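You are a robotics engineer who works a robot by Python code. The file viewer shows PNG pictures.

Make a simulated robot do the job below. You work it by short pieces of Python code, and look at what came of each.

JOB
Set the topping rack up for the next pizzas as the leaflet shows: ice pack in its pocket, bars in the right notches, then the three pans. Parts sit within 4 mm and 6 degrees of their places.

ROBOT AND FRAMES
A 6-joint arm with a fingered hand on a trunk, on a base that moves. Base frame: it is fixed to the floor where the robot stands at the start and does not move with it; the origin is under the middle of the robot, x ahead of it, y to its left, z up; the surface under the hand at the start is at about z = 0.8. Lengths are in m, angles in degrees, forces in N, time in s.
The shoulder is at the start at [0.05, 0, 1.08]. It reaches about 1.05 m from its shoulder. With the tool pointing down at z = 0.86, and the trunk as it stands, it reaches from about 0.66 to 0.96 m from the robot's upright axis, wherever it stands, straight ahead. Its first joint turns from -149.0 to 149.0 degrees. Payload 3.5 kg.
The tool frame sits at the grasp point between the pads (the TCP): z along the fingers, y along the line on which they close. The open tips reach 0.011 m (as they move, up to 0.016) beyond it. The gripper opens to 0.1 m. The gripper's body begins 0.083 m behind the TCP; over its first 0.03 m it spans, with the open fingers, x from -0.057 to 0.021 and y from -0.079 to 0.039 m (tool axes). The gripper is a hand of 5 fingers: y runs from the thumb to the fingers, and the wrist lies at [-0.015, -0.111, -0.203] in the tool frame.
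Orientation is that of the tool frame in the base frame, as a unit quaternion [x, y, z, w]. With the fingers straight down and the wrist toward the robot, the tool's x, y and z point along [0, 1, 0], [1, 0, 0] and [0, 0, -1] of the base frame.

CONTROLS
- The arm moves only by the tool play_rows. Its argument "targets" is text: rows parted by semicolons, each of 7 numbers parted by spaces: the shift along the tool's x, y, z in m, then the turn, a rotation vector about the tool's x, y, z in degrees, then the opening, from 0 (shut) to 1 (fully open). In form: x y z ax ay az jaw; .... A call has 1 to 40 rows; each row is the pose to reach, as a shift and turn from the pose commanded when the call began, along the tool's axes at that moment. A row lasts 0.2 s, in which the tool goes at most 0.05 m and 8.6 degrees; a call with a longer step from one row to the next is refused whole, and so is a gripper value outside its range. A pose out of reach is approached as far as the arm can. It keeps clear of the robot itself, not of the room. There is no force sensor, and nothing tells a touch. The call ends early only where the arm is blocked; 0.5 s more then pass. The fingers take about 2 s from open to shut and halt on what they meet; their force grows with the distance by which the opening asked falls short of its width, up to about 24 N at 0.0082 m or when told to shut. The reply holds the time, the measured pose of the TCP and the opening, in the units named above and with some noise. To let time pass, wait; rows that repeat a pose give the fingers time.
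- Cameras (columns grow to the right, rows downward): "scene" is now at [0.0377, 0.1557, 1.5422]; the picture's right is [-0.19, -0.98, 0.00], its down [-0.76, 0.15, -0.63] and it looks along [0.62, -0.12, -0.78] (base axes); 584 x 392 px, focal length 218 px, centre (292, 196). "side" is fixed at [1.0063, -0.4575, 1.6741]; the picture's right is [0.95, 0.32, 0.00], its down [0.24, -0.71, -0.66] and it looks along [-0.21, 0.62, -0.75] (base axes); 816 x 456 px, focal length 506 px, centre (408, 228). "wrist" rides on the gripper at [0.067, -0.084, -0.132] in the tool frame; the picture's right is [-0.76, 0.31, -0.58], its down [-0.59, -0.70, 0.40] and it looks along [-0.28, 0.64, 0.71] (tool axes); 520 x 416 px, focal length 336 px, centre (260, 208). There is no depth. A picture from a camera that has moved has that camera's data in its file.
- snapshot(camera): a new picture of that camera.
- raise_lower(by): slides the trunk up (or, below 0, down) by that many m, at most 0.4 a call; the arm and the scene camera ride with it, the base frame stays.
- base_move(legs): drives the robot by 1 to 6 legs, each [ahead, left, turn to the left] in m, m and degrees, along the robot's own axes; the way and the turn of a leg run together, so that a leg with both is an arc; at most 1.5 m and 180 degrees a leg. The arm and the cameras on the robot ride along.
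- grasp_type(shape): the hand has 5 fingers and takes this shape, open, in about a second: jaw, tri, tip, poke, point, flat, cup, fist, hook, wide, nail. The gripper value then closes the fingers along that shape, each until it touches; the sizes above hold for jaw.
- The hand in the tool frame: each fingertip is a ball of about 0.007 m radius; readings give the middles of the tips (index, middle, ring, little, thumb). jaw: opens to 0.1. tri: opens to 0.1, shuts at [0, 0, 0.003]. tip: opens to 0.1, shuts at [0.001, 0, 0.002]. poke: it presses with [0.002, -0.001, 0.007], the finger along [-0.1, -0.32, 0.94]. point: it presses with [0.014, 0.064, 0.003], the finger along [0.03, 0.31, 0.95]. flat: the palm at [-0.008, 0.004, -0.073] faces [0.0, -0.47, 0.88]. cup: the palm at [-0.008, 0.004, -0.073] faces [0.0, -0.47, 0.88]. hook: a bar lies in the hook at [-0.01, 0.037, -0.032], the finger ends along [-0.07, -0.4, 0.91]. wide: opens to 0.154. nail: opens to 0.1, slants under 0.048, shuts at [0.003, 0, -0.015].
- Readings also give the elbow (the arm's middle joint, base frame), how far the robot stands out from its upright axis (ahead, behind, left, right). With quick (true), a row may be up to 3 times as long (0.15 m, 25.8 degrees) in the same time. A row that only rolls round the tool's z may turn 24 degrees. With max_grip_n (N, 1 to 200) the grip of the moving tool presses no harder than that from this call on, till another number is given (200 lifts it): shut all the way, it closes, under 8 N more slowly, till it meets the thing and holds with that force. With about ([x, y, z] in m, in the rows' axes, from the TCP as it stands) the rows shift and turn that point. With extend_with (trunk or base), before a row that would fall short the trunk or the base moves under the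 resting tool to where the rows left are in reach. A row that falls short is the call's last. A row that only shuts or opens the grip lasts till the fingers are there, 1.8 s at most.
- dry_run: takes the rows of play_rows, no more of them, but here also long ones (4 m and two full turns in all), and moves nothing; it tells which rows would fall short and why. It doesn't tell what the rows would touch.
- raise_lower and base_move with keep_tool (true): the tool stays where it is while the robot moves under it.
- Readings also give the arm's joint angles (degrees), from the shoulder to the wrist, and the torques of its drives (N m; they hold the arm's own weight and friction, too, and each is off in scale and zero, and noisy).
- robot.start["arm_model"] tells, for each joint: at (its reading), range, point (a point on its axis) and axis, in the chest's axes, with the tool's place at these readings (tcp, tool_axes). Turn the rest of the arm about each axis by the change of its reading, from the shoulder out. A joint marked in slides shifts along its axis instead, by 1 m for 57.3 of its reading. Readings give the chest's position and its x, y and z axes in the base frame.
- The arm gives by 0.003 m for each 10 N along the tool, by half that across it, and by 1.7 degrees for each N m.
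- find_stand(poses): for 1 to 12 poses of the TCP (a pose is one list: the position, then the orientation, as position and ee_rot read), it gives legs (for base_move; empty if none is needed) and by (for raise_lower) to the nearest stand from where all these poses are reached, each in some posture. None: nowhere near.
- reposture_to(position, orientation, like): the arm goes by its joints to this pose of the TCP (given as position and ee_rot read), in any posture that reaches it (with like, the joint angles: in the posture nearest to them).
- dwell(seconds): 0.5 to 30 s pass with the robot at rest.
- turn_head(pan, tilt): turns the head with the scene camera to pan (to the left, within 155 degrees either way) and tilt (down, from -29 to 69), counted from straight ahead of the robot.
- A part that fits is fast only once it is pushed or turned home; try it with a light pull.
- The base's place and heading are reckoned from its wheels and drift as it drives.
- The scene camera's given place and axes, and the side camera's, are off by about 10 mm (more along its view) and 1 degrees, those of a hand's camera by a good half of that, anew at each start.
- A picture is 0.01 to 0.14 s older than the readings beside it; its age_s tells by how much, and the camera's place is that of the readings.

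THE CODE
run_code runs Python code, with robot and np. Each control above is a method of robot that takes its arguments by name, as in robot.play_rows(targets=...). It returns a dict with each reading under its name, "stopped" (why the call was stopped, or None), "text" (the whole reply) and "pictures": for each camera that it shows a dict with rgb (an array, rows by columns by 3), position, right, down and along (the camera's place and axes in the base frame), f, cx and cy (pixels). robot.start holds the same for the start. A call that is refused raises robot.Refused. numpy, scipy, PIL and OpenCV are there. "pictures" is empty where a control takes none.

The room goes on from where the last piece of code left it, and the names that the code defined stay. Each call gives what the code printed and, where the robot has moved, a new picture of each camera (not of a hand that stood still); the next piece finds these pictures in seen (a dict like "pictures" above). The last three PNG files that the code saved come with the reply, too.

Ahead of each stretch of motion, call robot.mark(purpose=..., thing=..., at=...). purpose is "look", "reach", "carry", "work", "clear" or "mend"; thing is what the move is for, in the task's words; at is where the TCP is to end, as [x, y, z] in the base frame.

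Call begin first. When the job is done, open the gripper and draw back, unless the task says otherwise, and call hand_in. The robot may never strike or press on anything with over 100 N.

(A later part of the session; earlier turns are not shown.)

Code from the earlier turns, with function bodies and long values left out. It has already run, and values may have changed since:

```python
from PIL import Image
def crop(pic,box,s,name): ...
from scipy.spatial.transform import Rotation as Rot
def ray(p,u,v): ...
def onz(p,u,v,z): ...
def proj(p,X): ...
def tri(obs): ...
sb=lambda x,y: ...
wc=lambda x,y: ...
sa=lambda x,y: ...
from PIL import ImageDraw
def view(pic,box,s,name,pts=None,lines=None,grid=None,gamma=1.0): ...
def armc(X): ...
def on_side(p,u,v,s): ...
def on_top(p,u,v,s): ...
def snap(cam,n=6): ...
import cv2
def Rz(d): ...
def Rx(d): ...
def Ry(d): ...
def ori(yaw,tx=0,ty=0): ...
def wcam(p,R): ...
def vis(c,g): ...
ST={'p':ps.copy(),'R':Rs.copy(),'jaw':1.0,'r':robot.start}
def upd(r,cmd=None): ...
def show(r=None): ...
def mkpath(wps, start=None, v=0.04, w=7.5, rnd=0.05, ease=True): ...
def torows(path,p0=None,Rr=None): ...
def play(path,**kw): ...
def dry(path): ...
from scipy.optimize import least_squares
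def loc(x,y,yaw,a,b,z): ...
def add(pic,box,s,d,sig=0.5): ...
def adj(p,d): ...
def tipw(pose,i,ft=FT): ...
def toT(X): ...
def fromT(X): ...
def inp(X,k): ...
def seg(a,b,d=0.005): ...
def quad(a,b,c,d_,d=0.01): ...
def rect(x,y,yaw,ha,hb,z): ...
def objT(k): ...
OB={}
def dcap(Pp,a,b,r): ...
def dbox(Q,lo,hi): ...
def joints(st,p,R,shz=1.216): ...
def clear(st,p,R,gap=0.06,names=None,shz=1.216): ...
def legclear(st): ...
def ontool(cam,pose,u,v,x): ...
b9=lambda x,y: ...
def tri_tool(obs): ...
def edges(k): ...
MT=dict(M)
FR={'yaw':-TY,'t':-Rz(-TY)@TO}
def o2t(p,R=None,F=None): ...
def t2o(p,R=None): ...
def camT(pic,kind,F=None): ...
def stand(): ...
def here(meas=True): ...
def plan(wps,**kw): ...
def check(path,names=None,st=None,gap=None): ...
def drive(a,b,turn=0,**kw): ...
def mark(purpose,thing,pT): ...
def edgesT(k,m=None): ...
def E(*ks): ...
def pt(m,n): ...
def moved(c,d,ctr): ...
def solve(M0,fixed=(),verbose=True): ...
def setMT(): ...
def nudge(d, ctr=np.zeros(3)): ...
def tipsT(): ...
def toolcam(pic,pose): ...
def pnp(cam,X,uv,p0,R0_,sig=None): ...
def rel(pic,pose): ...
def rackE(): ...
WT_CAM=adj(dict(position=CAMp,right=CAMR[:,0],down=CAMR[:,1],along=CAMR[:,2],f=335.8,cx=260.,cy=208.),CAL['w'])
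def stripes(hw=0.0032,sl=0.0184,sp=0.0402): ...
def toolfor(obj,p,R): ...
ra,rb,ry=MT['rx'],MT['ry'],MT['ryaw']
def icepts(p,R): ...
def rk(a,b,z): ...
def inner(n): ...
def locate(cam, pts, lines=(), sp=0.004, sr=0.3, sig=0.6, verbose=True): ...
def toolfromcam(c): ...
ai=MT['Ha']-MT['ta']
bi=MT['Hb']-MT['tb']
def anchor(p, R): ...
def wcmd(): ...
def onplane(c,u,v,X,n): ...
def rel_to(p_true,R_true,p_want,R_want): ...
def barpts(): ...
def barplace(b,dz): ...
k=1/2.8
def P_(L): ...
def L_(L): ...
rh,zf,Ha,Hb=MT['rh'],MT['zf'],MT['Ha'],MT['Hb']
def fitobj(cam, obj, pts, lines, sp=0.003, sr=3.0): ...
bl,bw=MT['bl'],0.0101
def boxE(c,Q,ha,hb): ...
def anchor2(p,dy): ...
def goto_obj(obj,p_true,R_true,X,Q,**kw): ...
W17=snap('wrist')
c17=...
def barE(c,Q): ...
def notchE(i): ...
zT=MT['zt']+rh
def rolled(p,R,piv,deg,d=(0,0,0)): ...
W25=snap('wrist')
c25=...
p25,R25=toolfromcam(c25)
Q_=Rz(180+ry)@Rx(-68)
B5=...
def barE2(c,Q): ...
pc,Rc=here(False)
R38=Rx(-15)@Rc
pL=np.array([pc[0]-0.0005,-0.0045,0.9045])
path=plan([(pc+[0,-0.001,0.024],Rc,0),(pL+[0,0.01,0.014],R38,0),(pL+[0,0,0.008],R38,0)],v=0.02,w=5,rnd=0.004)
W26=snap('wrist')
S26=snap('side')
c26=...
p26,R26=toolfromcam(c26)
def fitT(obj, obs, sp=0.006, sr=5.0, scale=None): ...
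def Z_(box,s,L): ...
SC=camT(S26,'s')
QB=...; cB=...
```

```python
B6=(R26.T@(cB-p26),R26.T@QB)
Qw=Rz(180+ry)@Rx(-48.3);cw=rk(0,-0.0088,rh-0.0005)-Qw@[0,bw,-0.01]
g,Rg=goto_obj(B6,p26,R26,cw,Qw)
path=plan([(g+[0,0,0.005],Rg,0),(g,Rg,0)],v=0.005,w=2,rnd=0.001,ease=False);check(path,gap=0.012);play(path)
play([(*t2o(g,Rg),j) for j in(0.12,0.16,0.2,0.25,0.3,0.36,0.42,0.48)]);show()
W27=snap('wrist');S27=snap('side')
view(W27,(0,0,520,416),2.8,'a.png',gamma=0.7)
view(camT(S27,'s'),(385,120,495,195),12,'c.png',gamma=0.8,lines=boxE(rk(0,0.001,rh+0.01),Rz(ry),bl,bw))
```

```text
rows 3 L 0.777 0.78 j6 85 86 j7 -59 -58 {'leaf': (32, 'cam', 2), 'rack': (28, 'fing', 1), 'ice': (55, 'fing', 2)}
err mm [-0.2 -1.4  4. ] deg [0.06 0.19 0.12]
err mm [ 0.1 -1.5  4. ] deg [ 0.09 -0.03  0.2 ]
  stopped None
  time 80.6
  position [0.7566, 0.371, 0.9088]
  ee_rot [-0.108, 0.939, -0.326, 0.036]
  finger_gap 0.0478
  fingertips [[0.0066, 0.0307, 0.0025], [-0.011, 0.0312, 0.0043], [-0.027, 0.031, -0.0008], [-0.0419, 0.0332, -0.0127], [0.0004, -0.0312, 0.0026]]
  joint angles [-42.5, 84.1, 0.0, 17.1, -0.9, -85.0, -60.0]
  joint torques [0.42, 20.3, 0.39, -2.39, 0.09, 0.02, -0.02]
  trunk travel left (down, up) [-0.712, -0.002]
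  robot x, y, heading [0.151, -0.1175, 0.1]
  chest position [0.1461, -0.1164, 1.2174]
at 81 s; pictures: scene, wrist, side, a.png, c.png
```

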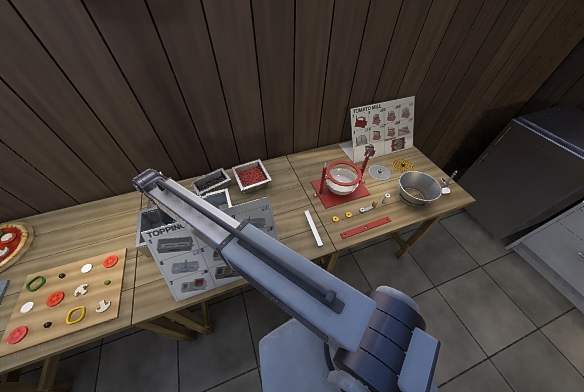

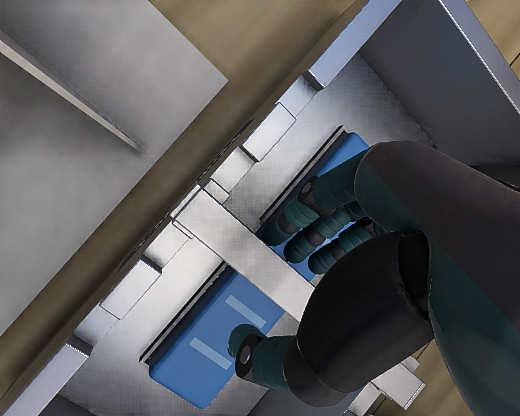

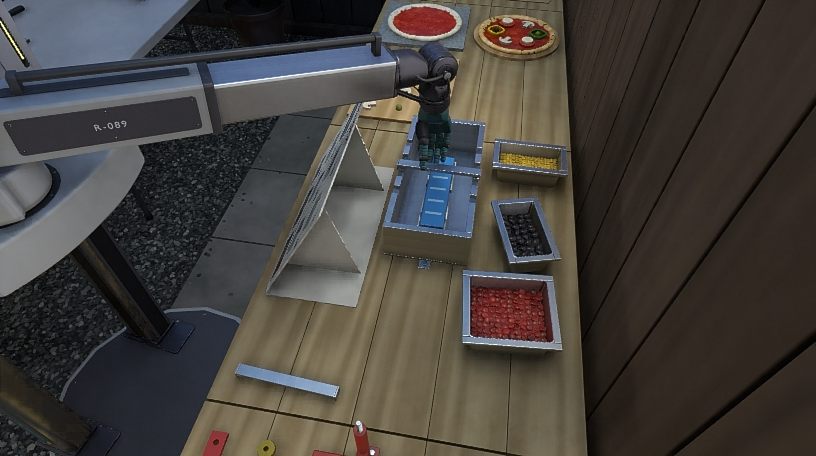

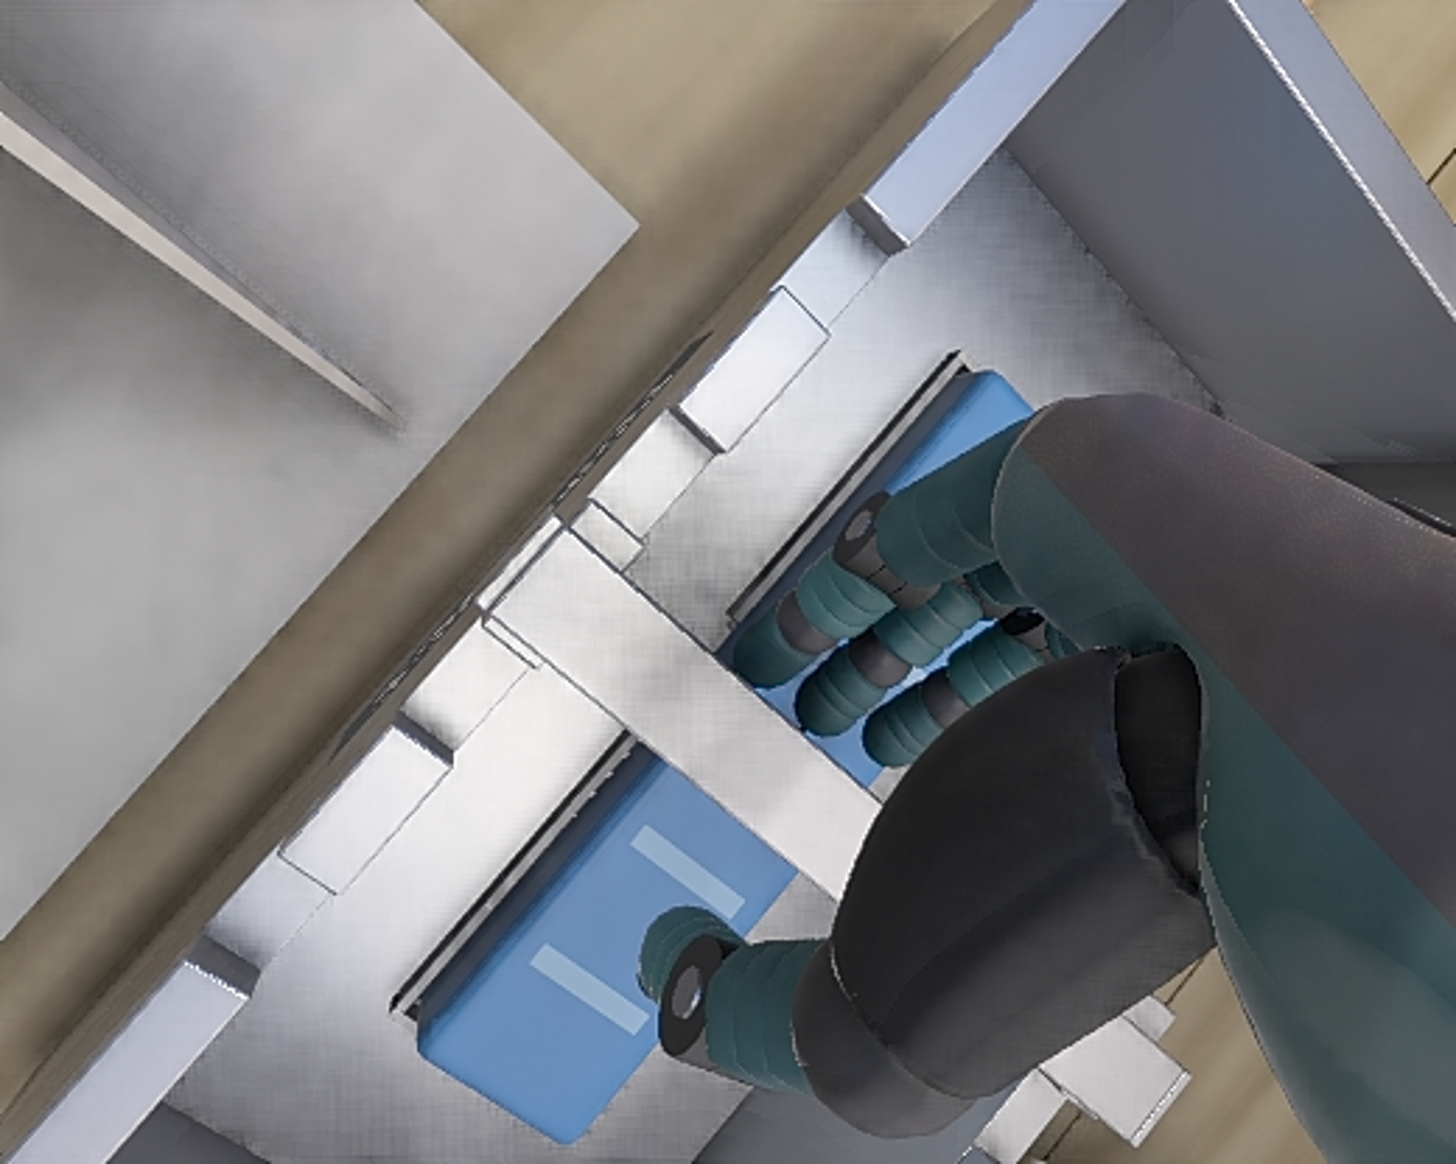

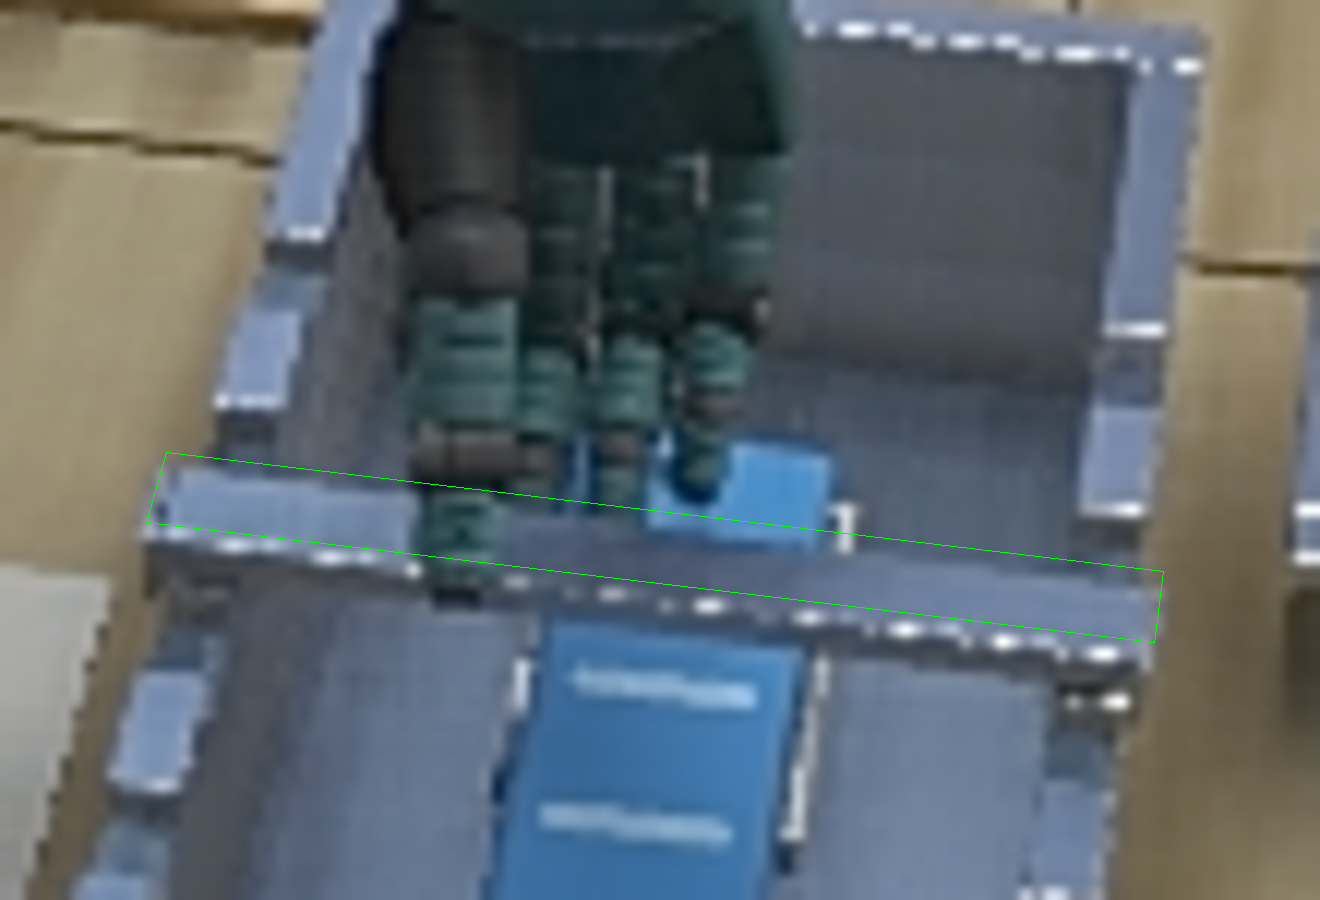

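```python
c27=locate(camT(W27,'w'),P_([(inner('tn.0'),909,245),(pt(MT,'tn.0'),861,194),(pt(MT,'tn.1'),780,285),(inner('tn.1'),830,333),(pt(MT,'tn.2'),677,403),(inner('tn.2'),727,450),(pt(MT,'tn.3'),591,498),(inner('tn.3'),645,542),(pt(MT,'tn.4'),482,621),(inner('tn.4'),536,667),(pt(MT,'tn.5'),393,725),(inner('tn.5'),450,768),(pt(MT,'tn.6'),279,854),(inner('tn.6'),337,894),(pt(MT,'tn.7'),186,960),(inner('tn.7'),247,1000),(pt(MT,'pk.NL'),958,355),(pt(MT,'pk.NR'),395,1007),(pt(MT,'tf.3'),1176,1017)]),
  L_([(rk(ai,0,zf),rk(ai,.1,zf),749,1094),(rk(ai,0,zf),rk(ai,.1,zf),686,1160),(rk(0,Hb,rh),rk(.1,Hb,rh),1301,2),(rk(0,Hb,rh),rk(.1,Hb,rh),1453,221),(rk(0,bi,rh),rk(.1,bi,rh),1453,316)]),sp=0.005,sr=np.array([.3,.3,.5]))
p27,R27=toolfromcam(c27);print(p27,here(False)[0],np.degrees(Rot.from_matrix(R27@here(False)[1].T).as_rotvec()))
for zz in(0.009,0.010):
  print([np.round(onz(c27,u*k,v*k,zT+zz),4) for u,v in[(555,512),(474,602),(1193,1075),(1136,1147)]],[np.round(onz(c27,u*k,v*k,zT+zz),4) for u,v in[(880,803),(838,901),(722,660),(640,737)]])
view(c27,(160,170,240,250),14,'a.png',gamma=0.8,grid=10)
view(c27,(345,340,440,416),14,'b.png',gamma=0.8,grid=10)
```

```text
shift mm [ 3.4 -1.2 -2.4] turn [ 0.14 -0.08  0.3 ] rms 0.93 sd [0.4 0.4 0.3]
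[-0.6  0.7 -0.5 -0.1  0.5 -1.1  0.5  0.3 -1.2  0.2 -0.2  1.3  0.3 -0.7  0.6  1.  -1.1  0.9  0.3  1.1  0.  -1.6  1.2 -0.9 -1.6  0.1  0.4  1.1 -0.6 -1.4  1.3
 -1.   0.8 -0.5 -0.9  2.5  0.  -1.   1.1 -1.4  0.5 -0.3  0.2]
[-0.0337 -0.0059  0.9059] [-0.0361 -0.0046  0.9048] [0.3051 0.0028 0.4622]
[array([-0.0955,  0.0092,  0.9023]), array([-0.0957, -0.0115,  0.9023]), array([0.0954, 0.0075, 0.9023]), array([ 0.0951, -0.0132,  0.9023])] [array([-0.0106,  0.0078,  0.9023]), array([-0.0039, -0.0122,  0.9023]), array([-0.0548,  0.0088,  0.9023]), array([-0.0572, -0.0116,  0.9023])]
[array([-0.0956,  0.0092,  0.9033]), array([-0.0958, -0.0114,  0.9033]), array([0.0942, 0.0075, 0.9033]), array([ 0.0938, -0.013 ,  0.9033])] [array([-0.0112,  0.0078,  0.9033]), array([-0.0045, -0.0121,  0.9033]), array([-0.0552,  0.0087,  0.9033]), array([-0.0575, -0.0115,  0.9033])]
at 81 s; pictures: a.png, b.png
```

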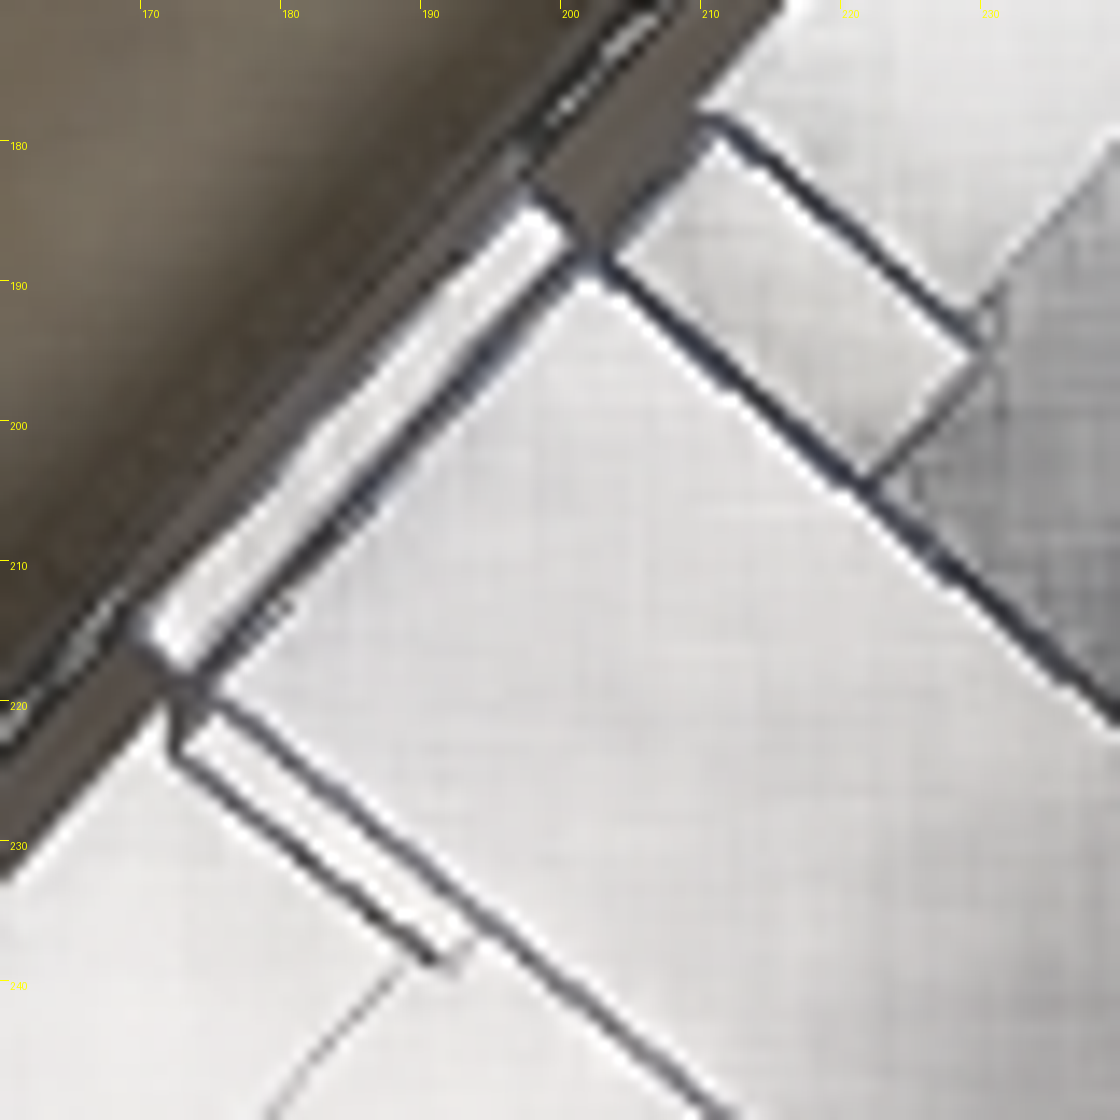

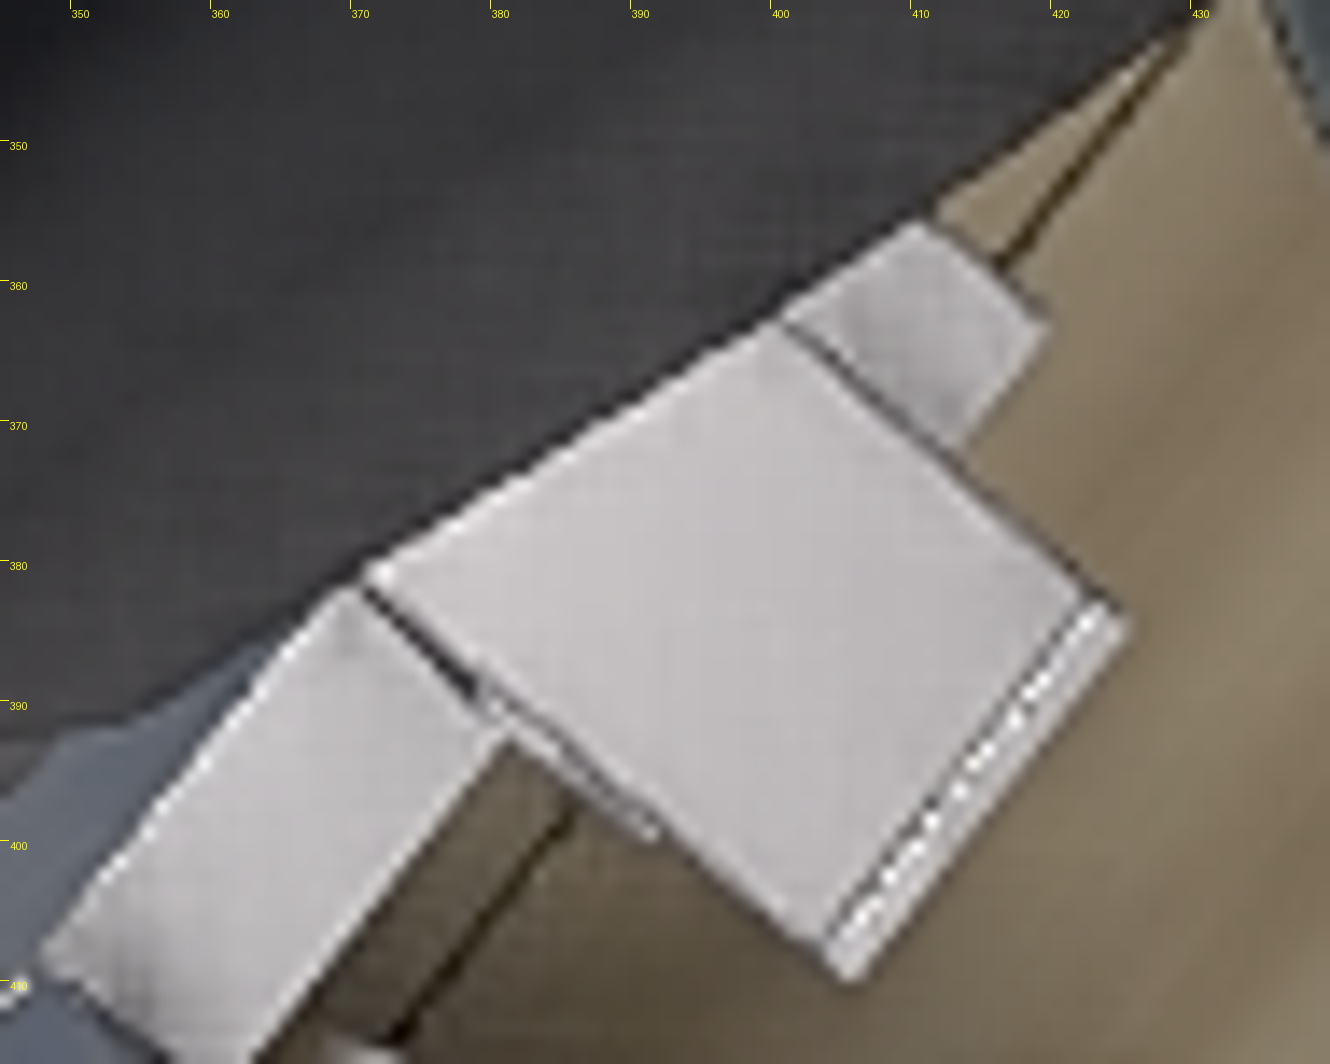

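```python
from scipy.ndimage import map_coordinates
def profile(cam,img,A,B,n=400,dirv=None,w=0.003):
    g=np.asarray(img,np.float32).mean(2);t=np.linspace(0,1,n);out=[]
    for o in np.linspace(-w,w,7):
        uv=proj(cam,A+np.outer(t,B-A)+o*np.array(dirv));out.append(map_coordinates(g,[uv[:,1]-.5,uv[:,0]-.5],order=1,mode='nearest'))
    return np.mean(out,0)
def rectify(cam,img,a0,a1,b0,b1,z,res):
    aa,bb=np.meshgrid(np.arange(a1,a0,-res),np.arange(b1,b0,-res),indexing='ij')
    X=np.stack([aa,bb,np.zeros_like(aa)],-1)@Rz(ry).T+[ra,rb,z];uv=proj(cam,X.reshape(-1,3)).reshape(*aa.shape,2).astype(np.float32)
    return cv2.remap(np.asarray(img,np.float32),uv[...,0]-.5,uv[...,1]-.5,cv2.INTER_CUBIC)
def ruler(img,b1,res,step=0.005):
    im=Image.fromarray(np.clip(255*(np.clip(img,0,255)/255)**0.9,0,255).astype(np.uint8));d=ImageDraw.Draw(im)
    for b in np.arange(np.floor(b1/0.001)*0.001,b1-res*im.width,-0.001):
        x=(b1-b)/res;big=abs(round(b*1000))%5==0;d.line([(x,0),(x,14 if big else 6)],fill=(255,0,0))
        if abs(round(b*1000))%10==0: d.text((x-6,16),'%d'%round(b*1000),fill=(255,255,0))
    return im
ims=[ruler(rectify(c,w['rgb'],-0.1,-0.07,-0.045,0.1,zT,0.0001),0.1,0.0001) for c,w in((c27,W27),(c26,W26),(c25,W25),(c17,W17))]
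im=Image.new('RGB',(ims[0].width,sum(i.height for i in ims)));y=0
for i in ims: im.paste(i,(0,y));y+=i.height
im.save('a.png')
```

```text
at 81 s; pictures: a.png
```

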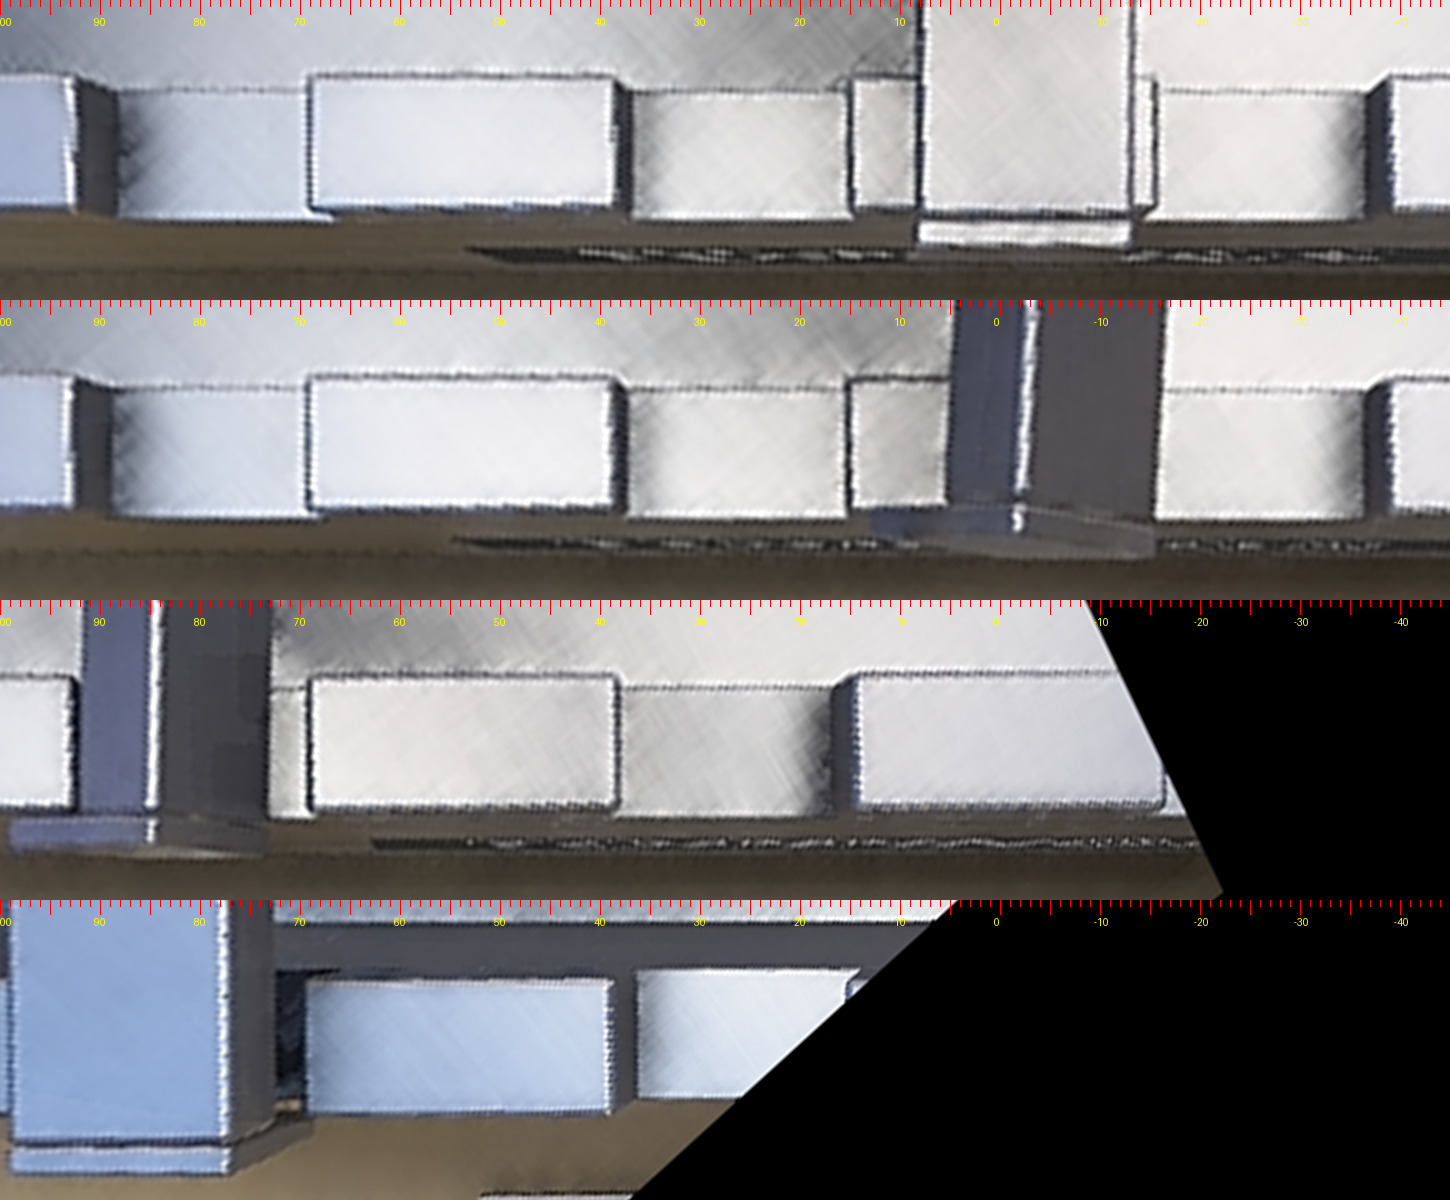

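```python
MT['nw']=0.0228;MT['n1']=0.0808;MT['n2']=0.0268;bl=0.095;bw=0.01
gp=np.array([-0.012,-0.0015,0.9018]);Rp=ori(92)
g,Rg=rel_to(p27,R27,gp,Rp)
mark('mend','first bar',gp)
path=plan([(g,Rg,0.40)]);check(path);play(path)
play(plan([(g,Rg,0.0)]),max_grip_n=14);show();print(np.array(tipsT()))
W28=snap('wrist');S28=snap('side')
view(W28,(0,0,520,416),2.8,'a.png',gamma=0.7)
```

```text
rows 7 L 0.736 0.772 j6 70 83 j7 -77 -61 {'leaf': (24, 'slide', 6), 'rack': (28, 'fing', 0), 'ice': (45, 'fing', 0)}
err mm [-1.  -1.7  3.8] deg [-0.01 -0.04  0.17]
err mm [-1.4 -1.9  4. ] deg [-0.01 -0.04  0.17]
  stopped None
  time 83.9
  position [0.7759, 0.3785, 0.9047]
  ee_rot [-0.096, 0.995, -0.003, -0.002]
  finger_gap 0.018
  fingertips [[0.0056, 0.0137, 0.0036], [-0.0107, 0.0122, 0.0031], [-0.0267, 0.0144, 0.0], [-0.0429, 0.0078, -0.0119], [0.0, -0.0224, 0.0034]]
  joint angles [-31.8, 81.5, 0.0, 14.8, 36.4, -70.7, -77.7]
  joint torques [1.13, 19.46, 0.32, -3.61, 0.78, 0.19, 0.08]
  trunk travel left (down, up) [-0.712, -0.002]
  robot x, y, heading [0.151, -0.1175, 0.1]
  chest position [0.1462, -0.1167, 1.2174]
[[-0.022   0.0117  0.901 ]
 [-0.0057  0.0107  0.9015]
 [ 0.0103  0.0135  0.9045]
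 [ 0.0267  0.0075  0.9164]
 [-0.0153 -0.0242  0.9014]]
at 84 s; pictures: scene, wrist, side, a.png
```

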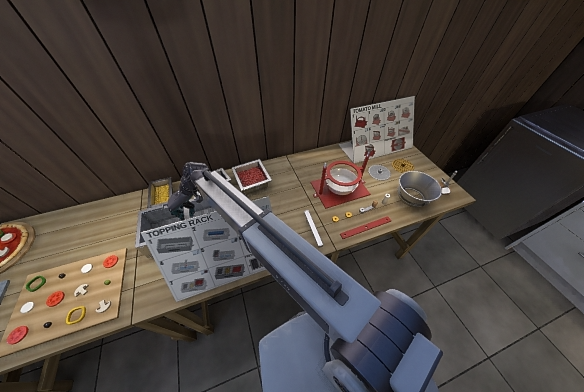

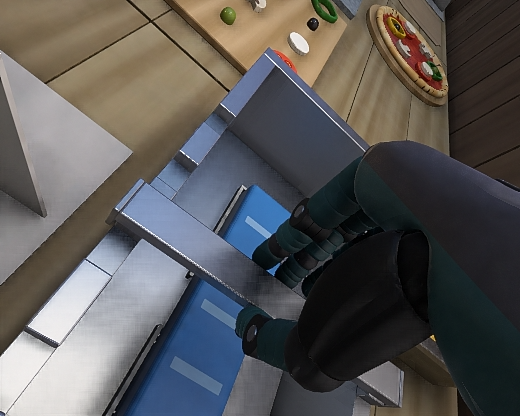

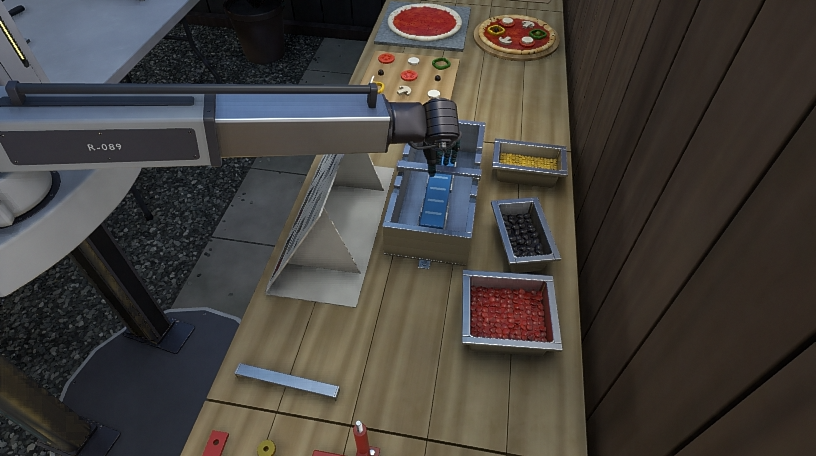

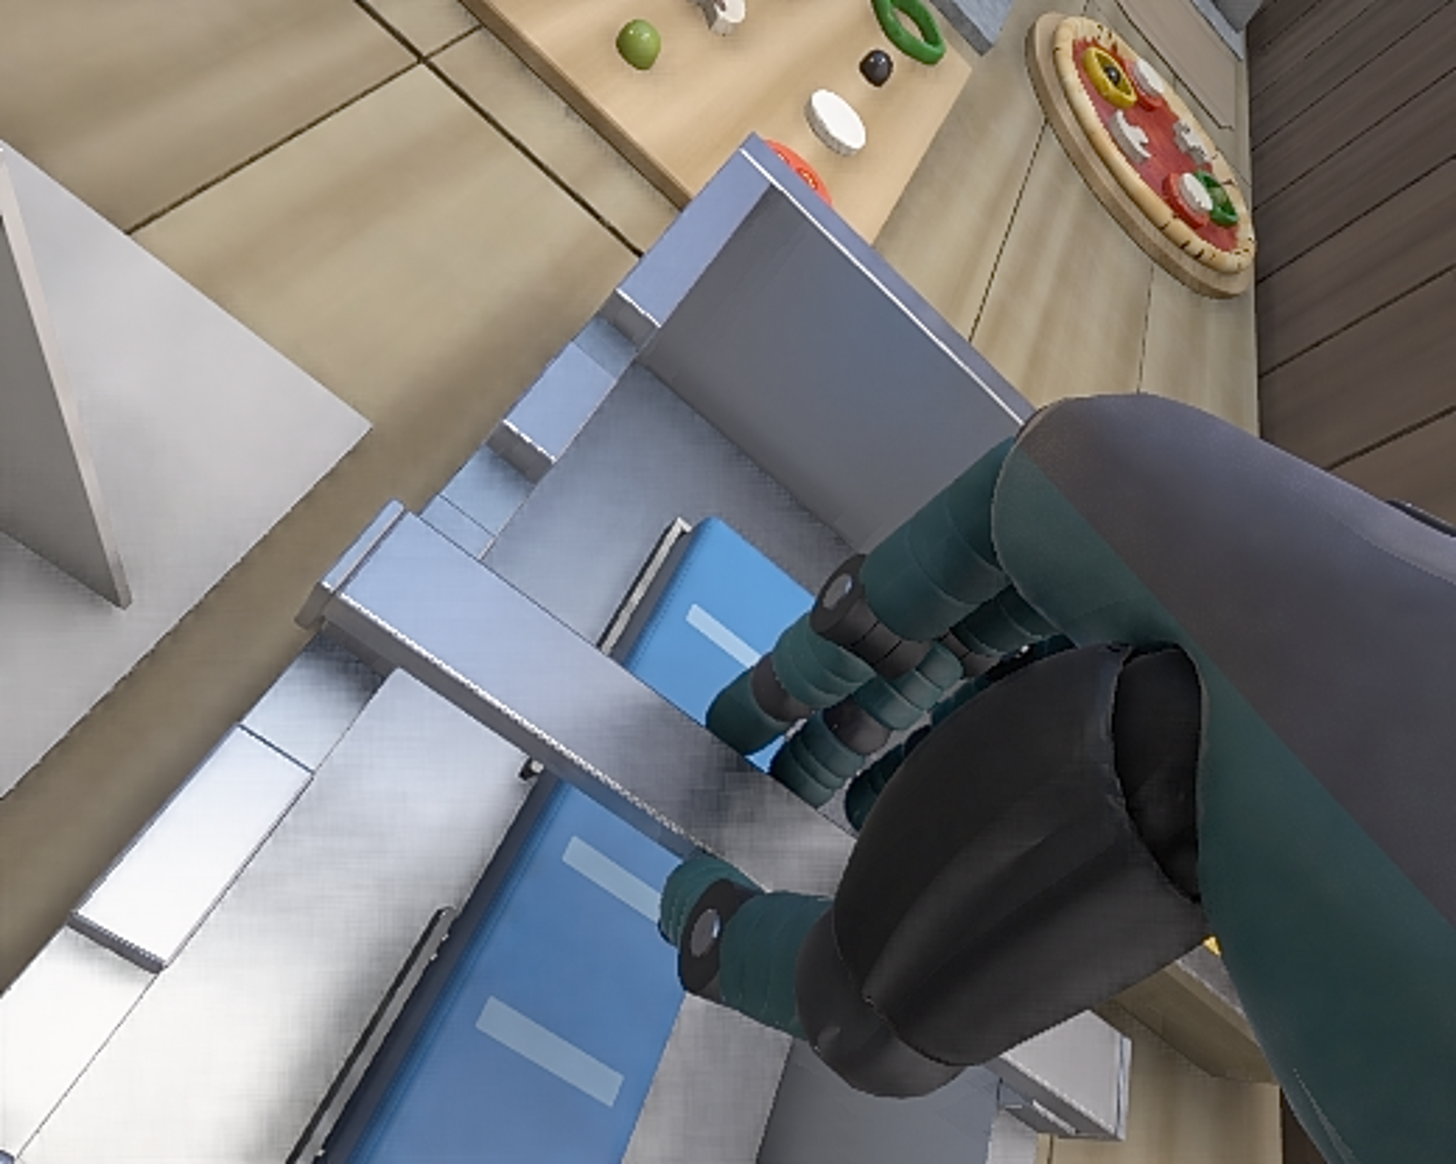

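```python
c28=locate(camT(W28,'w'),P_([(pt(MT,'rack.NL'),754,132),(pt(MT,'racki.NL'),773,188),(pt(MT,'tn.0'),617,287),(inner('tn.0'),661,325),(pt(MT,'tn.2'),503,420),(inner('tn.2'),556,463),(pt(MT,'tn.3'),439,493),(inner('tn.3'),497,536),(pt(MT,'tn.5'),240,724),(inner('tn.5'),313,771),(pt(MT,'tn.6'),72,914),(inner('tn.6'),167,967),(pt(MT,'pk.NL'),682,520),(pt(MT,'pe.NR'),446,911)]),
  L_([(rk(ai,0,zf),rk(ai,.1,zf),792,1043),(rk(ai,0,zf),rk(ai,.1,zf),757,1160),(rk(0,Hb,rh),rk(.1,Hb,rh),1037,406),(rk(0,bi,rh),rk(.1,bi,rh),1021,422),(rk(ai,0,rh),rk(ai,.1,rh),987,1160),(rk(Ha,0,rh),rk(Ha,.1,rh),1036,1160)]),sp=0.005,sr=np.array([.3,.3,.5]))
p28,R28=toolfromcam(c28);print(p28,here(False)[0],np.degrees(Rot.from_matrix(R28@here(False)[1].T).as_rotvec()))
cB,QB=fitT((np.array([-0.001,-0.005,zT+0.01]),Rz(180+ry)),[(c28,P_([((bl,bw,0),320,584),((bl,-bw,0),394,499),((-bl,bw,0),1125,1139),((-bl,-bw,0),1132,1043),((bl,bw,-0.016),296,621)]),L_([((bl,-bw,0),(-bl,-bw,0),700,724),((bl,bw,0),(-bl,bw,0),690,842)]),0.6)],sp=np.array([.005,.005,.002]),sr=np.array([4,1,3]))
print('bar',cB,np.degrees(Rot.from_matrix(QB@Rz(180+ry).T).as_rotvec()))
BAR=(R28.T@(cB-p28),R28.T@QB);print(BAR[0])
print(np.array([QB.T@(p28+R28@np.array(t)-cB) for t in ST['r']['fingertips']]))
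view(c28,(90,150,420,416),4.2,'a.png',gamma=0.7,lines=barE(cB,QB)+notchE(2)+notchE(1),pts=[p28+R28@np.array(t) for t in ST['r']['fingertips']])
view(camT(S28,'s'),(385,120,495,195),12,'c.png',gamma=0.8,lines=boxE(cB,QB,bl,bw))
```

```text
shift mm [ 2.4  1.9 -1.7] turn [-0.33 -0.3   0.4 ] rms 2.94 sd [0.5 0.3 0.6]
[  0.7  -0.9   0.7  -2.9  -0.6   1.   -0.5   1.6  -1.    0.5  -0.5   1.   -0.5  -0.1   0.3   1.2  -0.3  -1.6   1.9   0.3  -0.5  -0.8   0.2   0.1  -1.    0.6
   1.5  -1.4   1.7   2.1  -0.8  -0.  -11.4 -11.1]
[-0.0128 -0.0007  0.9032] [-0.0143 -0.0001  0.9007] [-0.1801 -0.4043  0.5146]
sd [0.2 0.4 0.7] [0.95 0.47 0.26] scale [ 0. -0.] [0. 0.] [-0.2  0.2 -0.1  0.  -0.2  0.8 -0.  -0.5  0.2  0.1 -0.1  0.9]
bar [-0.0006 -0.0061  0.9039] [ 0.9453 -0.0547  1.1755]
[-0.012  -0.0058 -0.0007]
[[ 0.018  -0.0191 -0.0048]
 [ 0.0016 -0.0179 -0.0043]
 [-0.0143 -0.0205 -0.0012]
 [-0.0306 -0.0145  0.0108]
 [ 0.0117  0.0169 -0.0037]]
at 84 s; pictures: a.png, c.png
```

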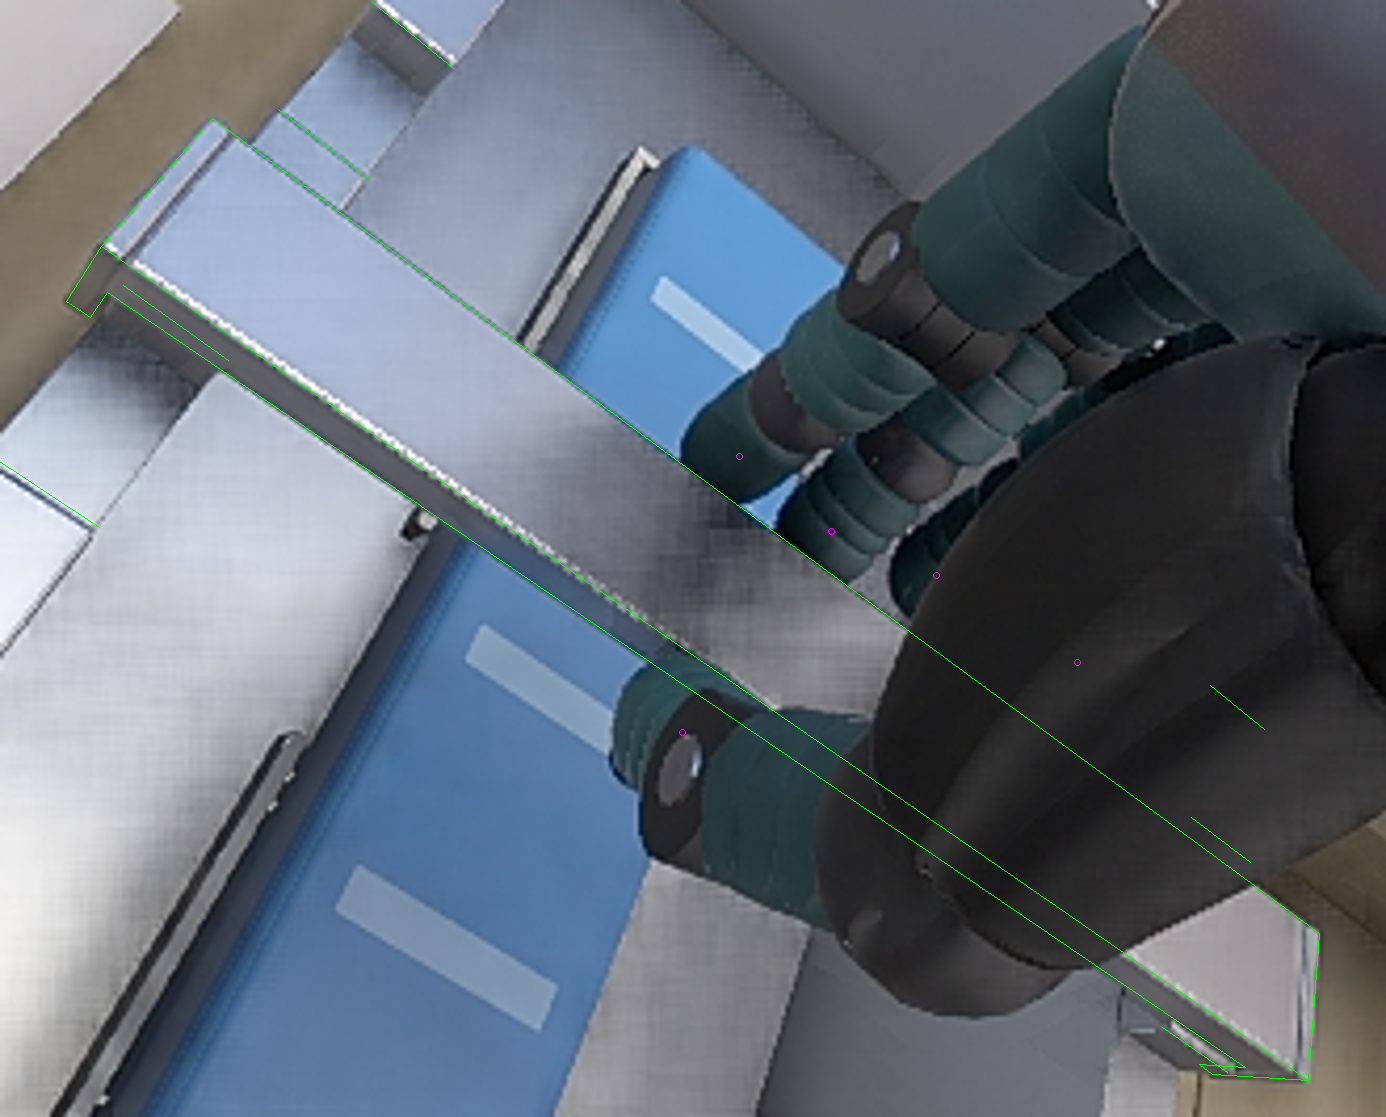

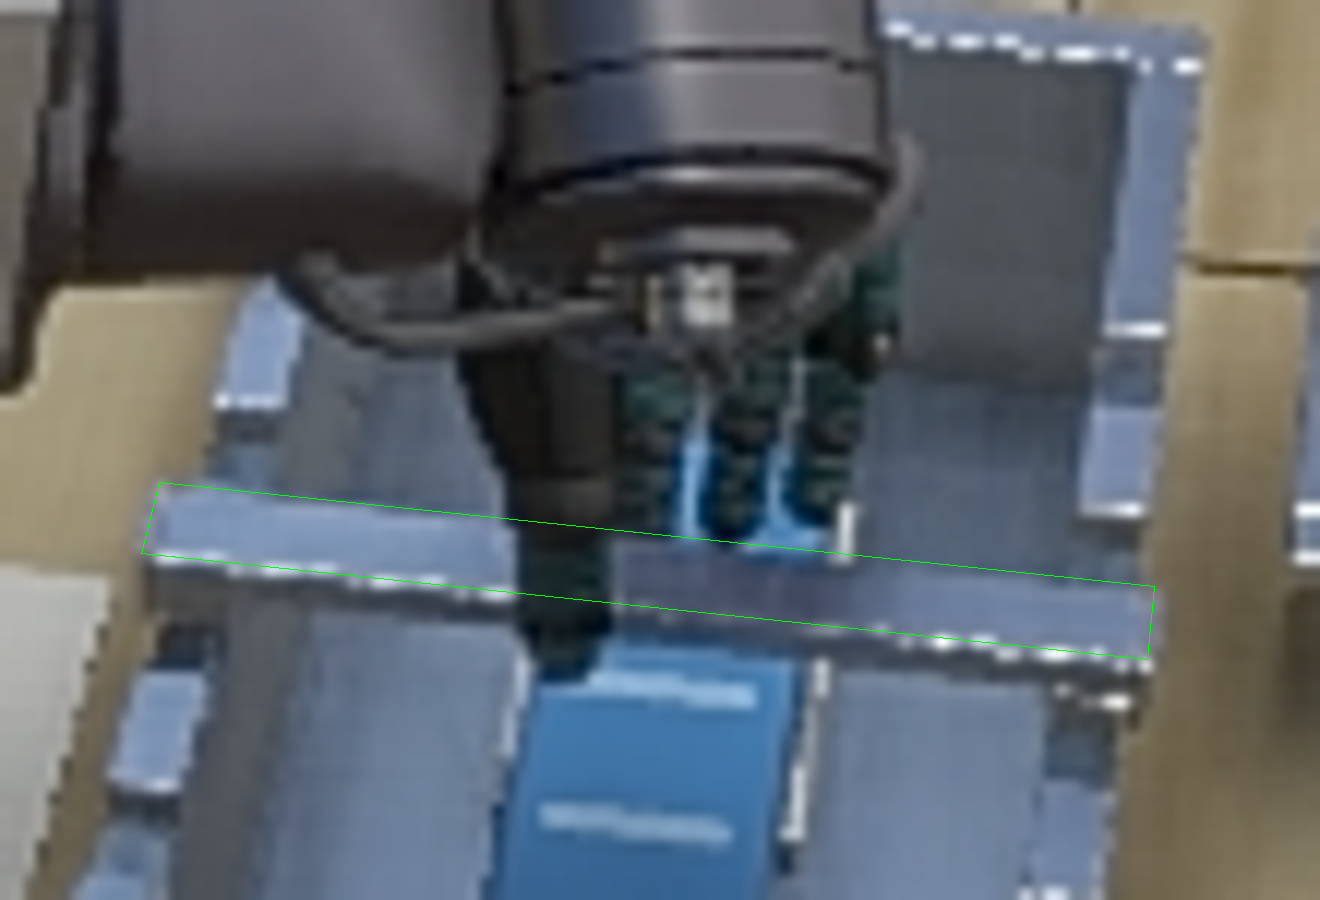

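```python
print({k_:round(float(v),4) for k_,v in MT.items()})
print(FR,stand());show()
print(BAR,p28,R28)
print(list(OB))
```

```text
{'zt': 0.7994, 'rx': -0.0003, 'ry': 0.0003, 'ryaw': -0.0836, 'Ha': 0.0914, 'Hb': 0.1929, 'rh': 0.0939, 'ta': 0.0137, 'tb': 0.0135, 'zf': 0.0041, 'n1': 0.0808, 'n2': 0.0268, 'nw': 0.0228, 'pa': 0.0881, 'ps': 0.0533, 'pl': 0.0807, 'ph': 0.0632, 'cx': 0.2094, 'cy': 0.1192, 'cyaw': -0.0208, 'ox': 0.2012, 'oy': -0.1194, 'oyaw': -73.6677, 'tx': 0.1789, 'ty': -0.3243, 'tyaw': 5.5194, 'Ax': -0.2024, 'Ay': -0.515, 'Ayaw': -3.293, 'Bx': -0.0678, 'By': -0.4346, 'Byaw': 83.4811, 'bl': 0.0959, 'bw': 0.0102, 'bh': 0.0161, 'ix': 0.1142, 'iy': -0.4744, 'iyaw': 5.252, 'il': 0.1202, 'iw': 0.0262, 'ih': 0.0265, 'lx': -0.3128, 'ly': -0.1269, 'lyaw': 0.3464, 'lw': 0.2108, 'lh': 0.2657, 'ld': 0.1495, 'sp': 0.0403, 'sl': 0.0185, 'ka': 0.0302, 'kb': 0.123, 'kg': 0.0203, 'kz': 0.0119}
{'yaw': np.float64(-9.20354223840819), 't': array([-0.8424, -0.2513,  0.    ])} (np.float64(-0.7121517505002704), np.float64(-0.3914380043847959), np.float64(-9.10354223840819))
  stopped None
  time 83.9
  position [0.7759, 0.3785, 0.9047]
  ee_rot [-0.096, 0.995, -0.003, -0.002]
  finger_gap 0.018
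  fingertips [[0.0056, 0.0137, 0.0036], [-0.0107, 0.0122, 0.0031], [-0.0267, 0.0144, 0.0], [-0.0429, 0.0078, -0.0119], [0.0, -0.0224, 0.0034]]
  joint angles [-31.8, 81.5, 0.0, 14.8, 36.4, -70.7, -77.7]
  joint torques [1.13, 19.46, 0.32, -3.61, 0.78, 0.19, 0.08]
  trunk travel left (down, up) [-0.712, -0.002]
  robot x, y, heading [0.151, -0.1175, 0.1]
  chest position [0.1462, -0.1167, 1.2174]
(array([-0.012 , -0.0058, -0.0007]), array([[ 0.9999,  0.0187, -0.0003],
       [ 0.0187, -0.9995, -0.0251],
       [-0.0008,  0.0252, -0.9996]])) [-0.0128 -0.0007  0.9032] [[-0.9993 -0.0377  0.0021]
 [-0.0377  0.9993 -0.0087]
 [-0.0017 -0.0086 -0.9999]]
['leaf', 'mill', 'rack', 'wall', 'corn', 'olive', 'red', 'ice']
at 84 s; pictures: none, as the robot has not moved
```

```python
W=snap('wrist',4);S=snap('side',4);H=snap('scene',4)
view(camT(W,'w'),(0,0,520,416),2.8,'w.png')
view(camT(S,'s'),(200,40,640,290),3.2,'s.png')
view(H,(0,0,584,392),2,'h.png')
print(k)
```

```text
0.35714285714285715
at 84 s; pictures: w.png, s.png, h.png
```

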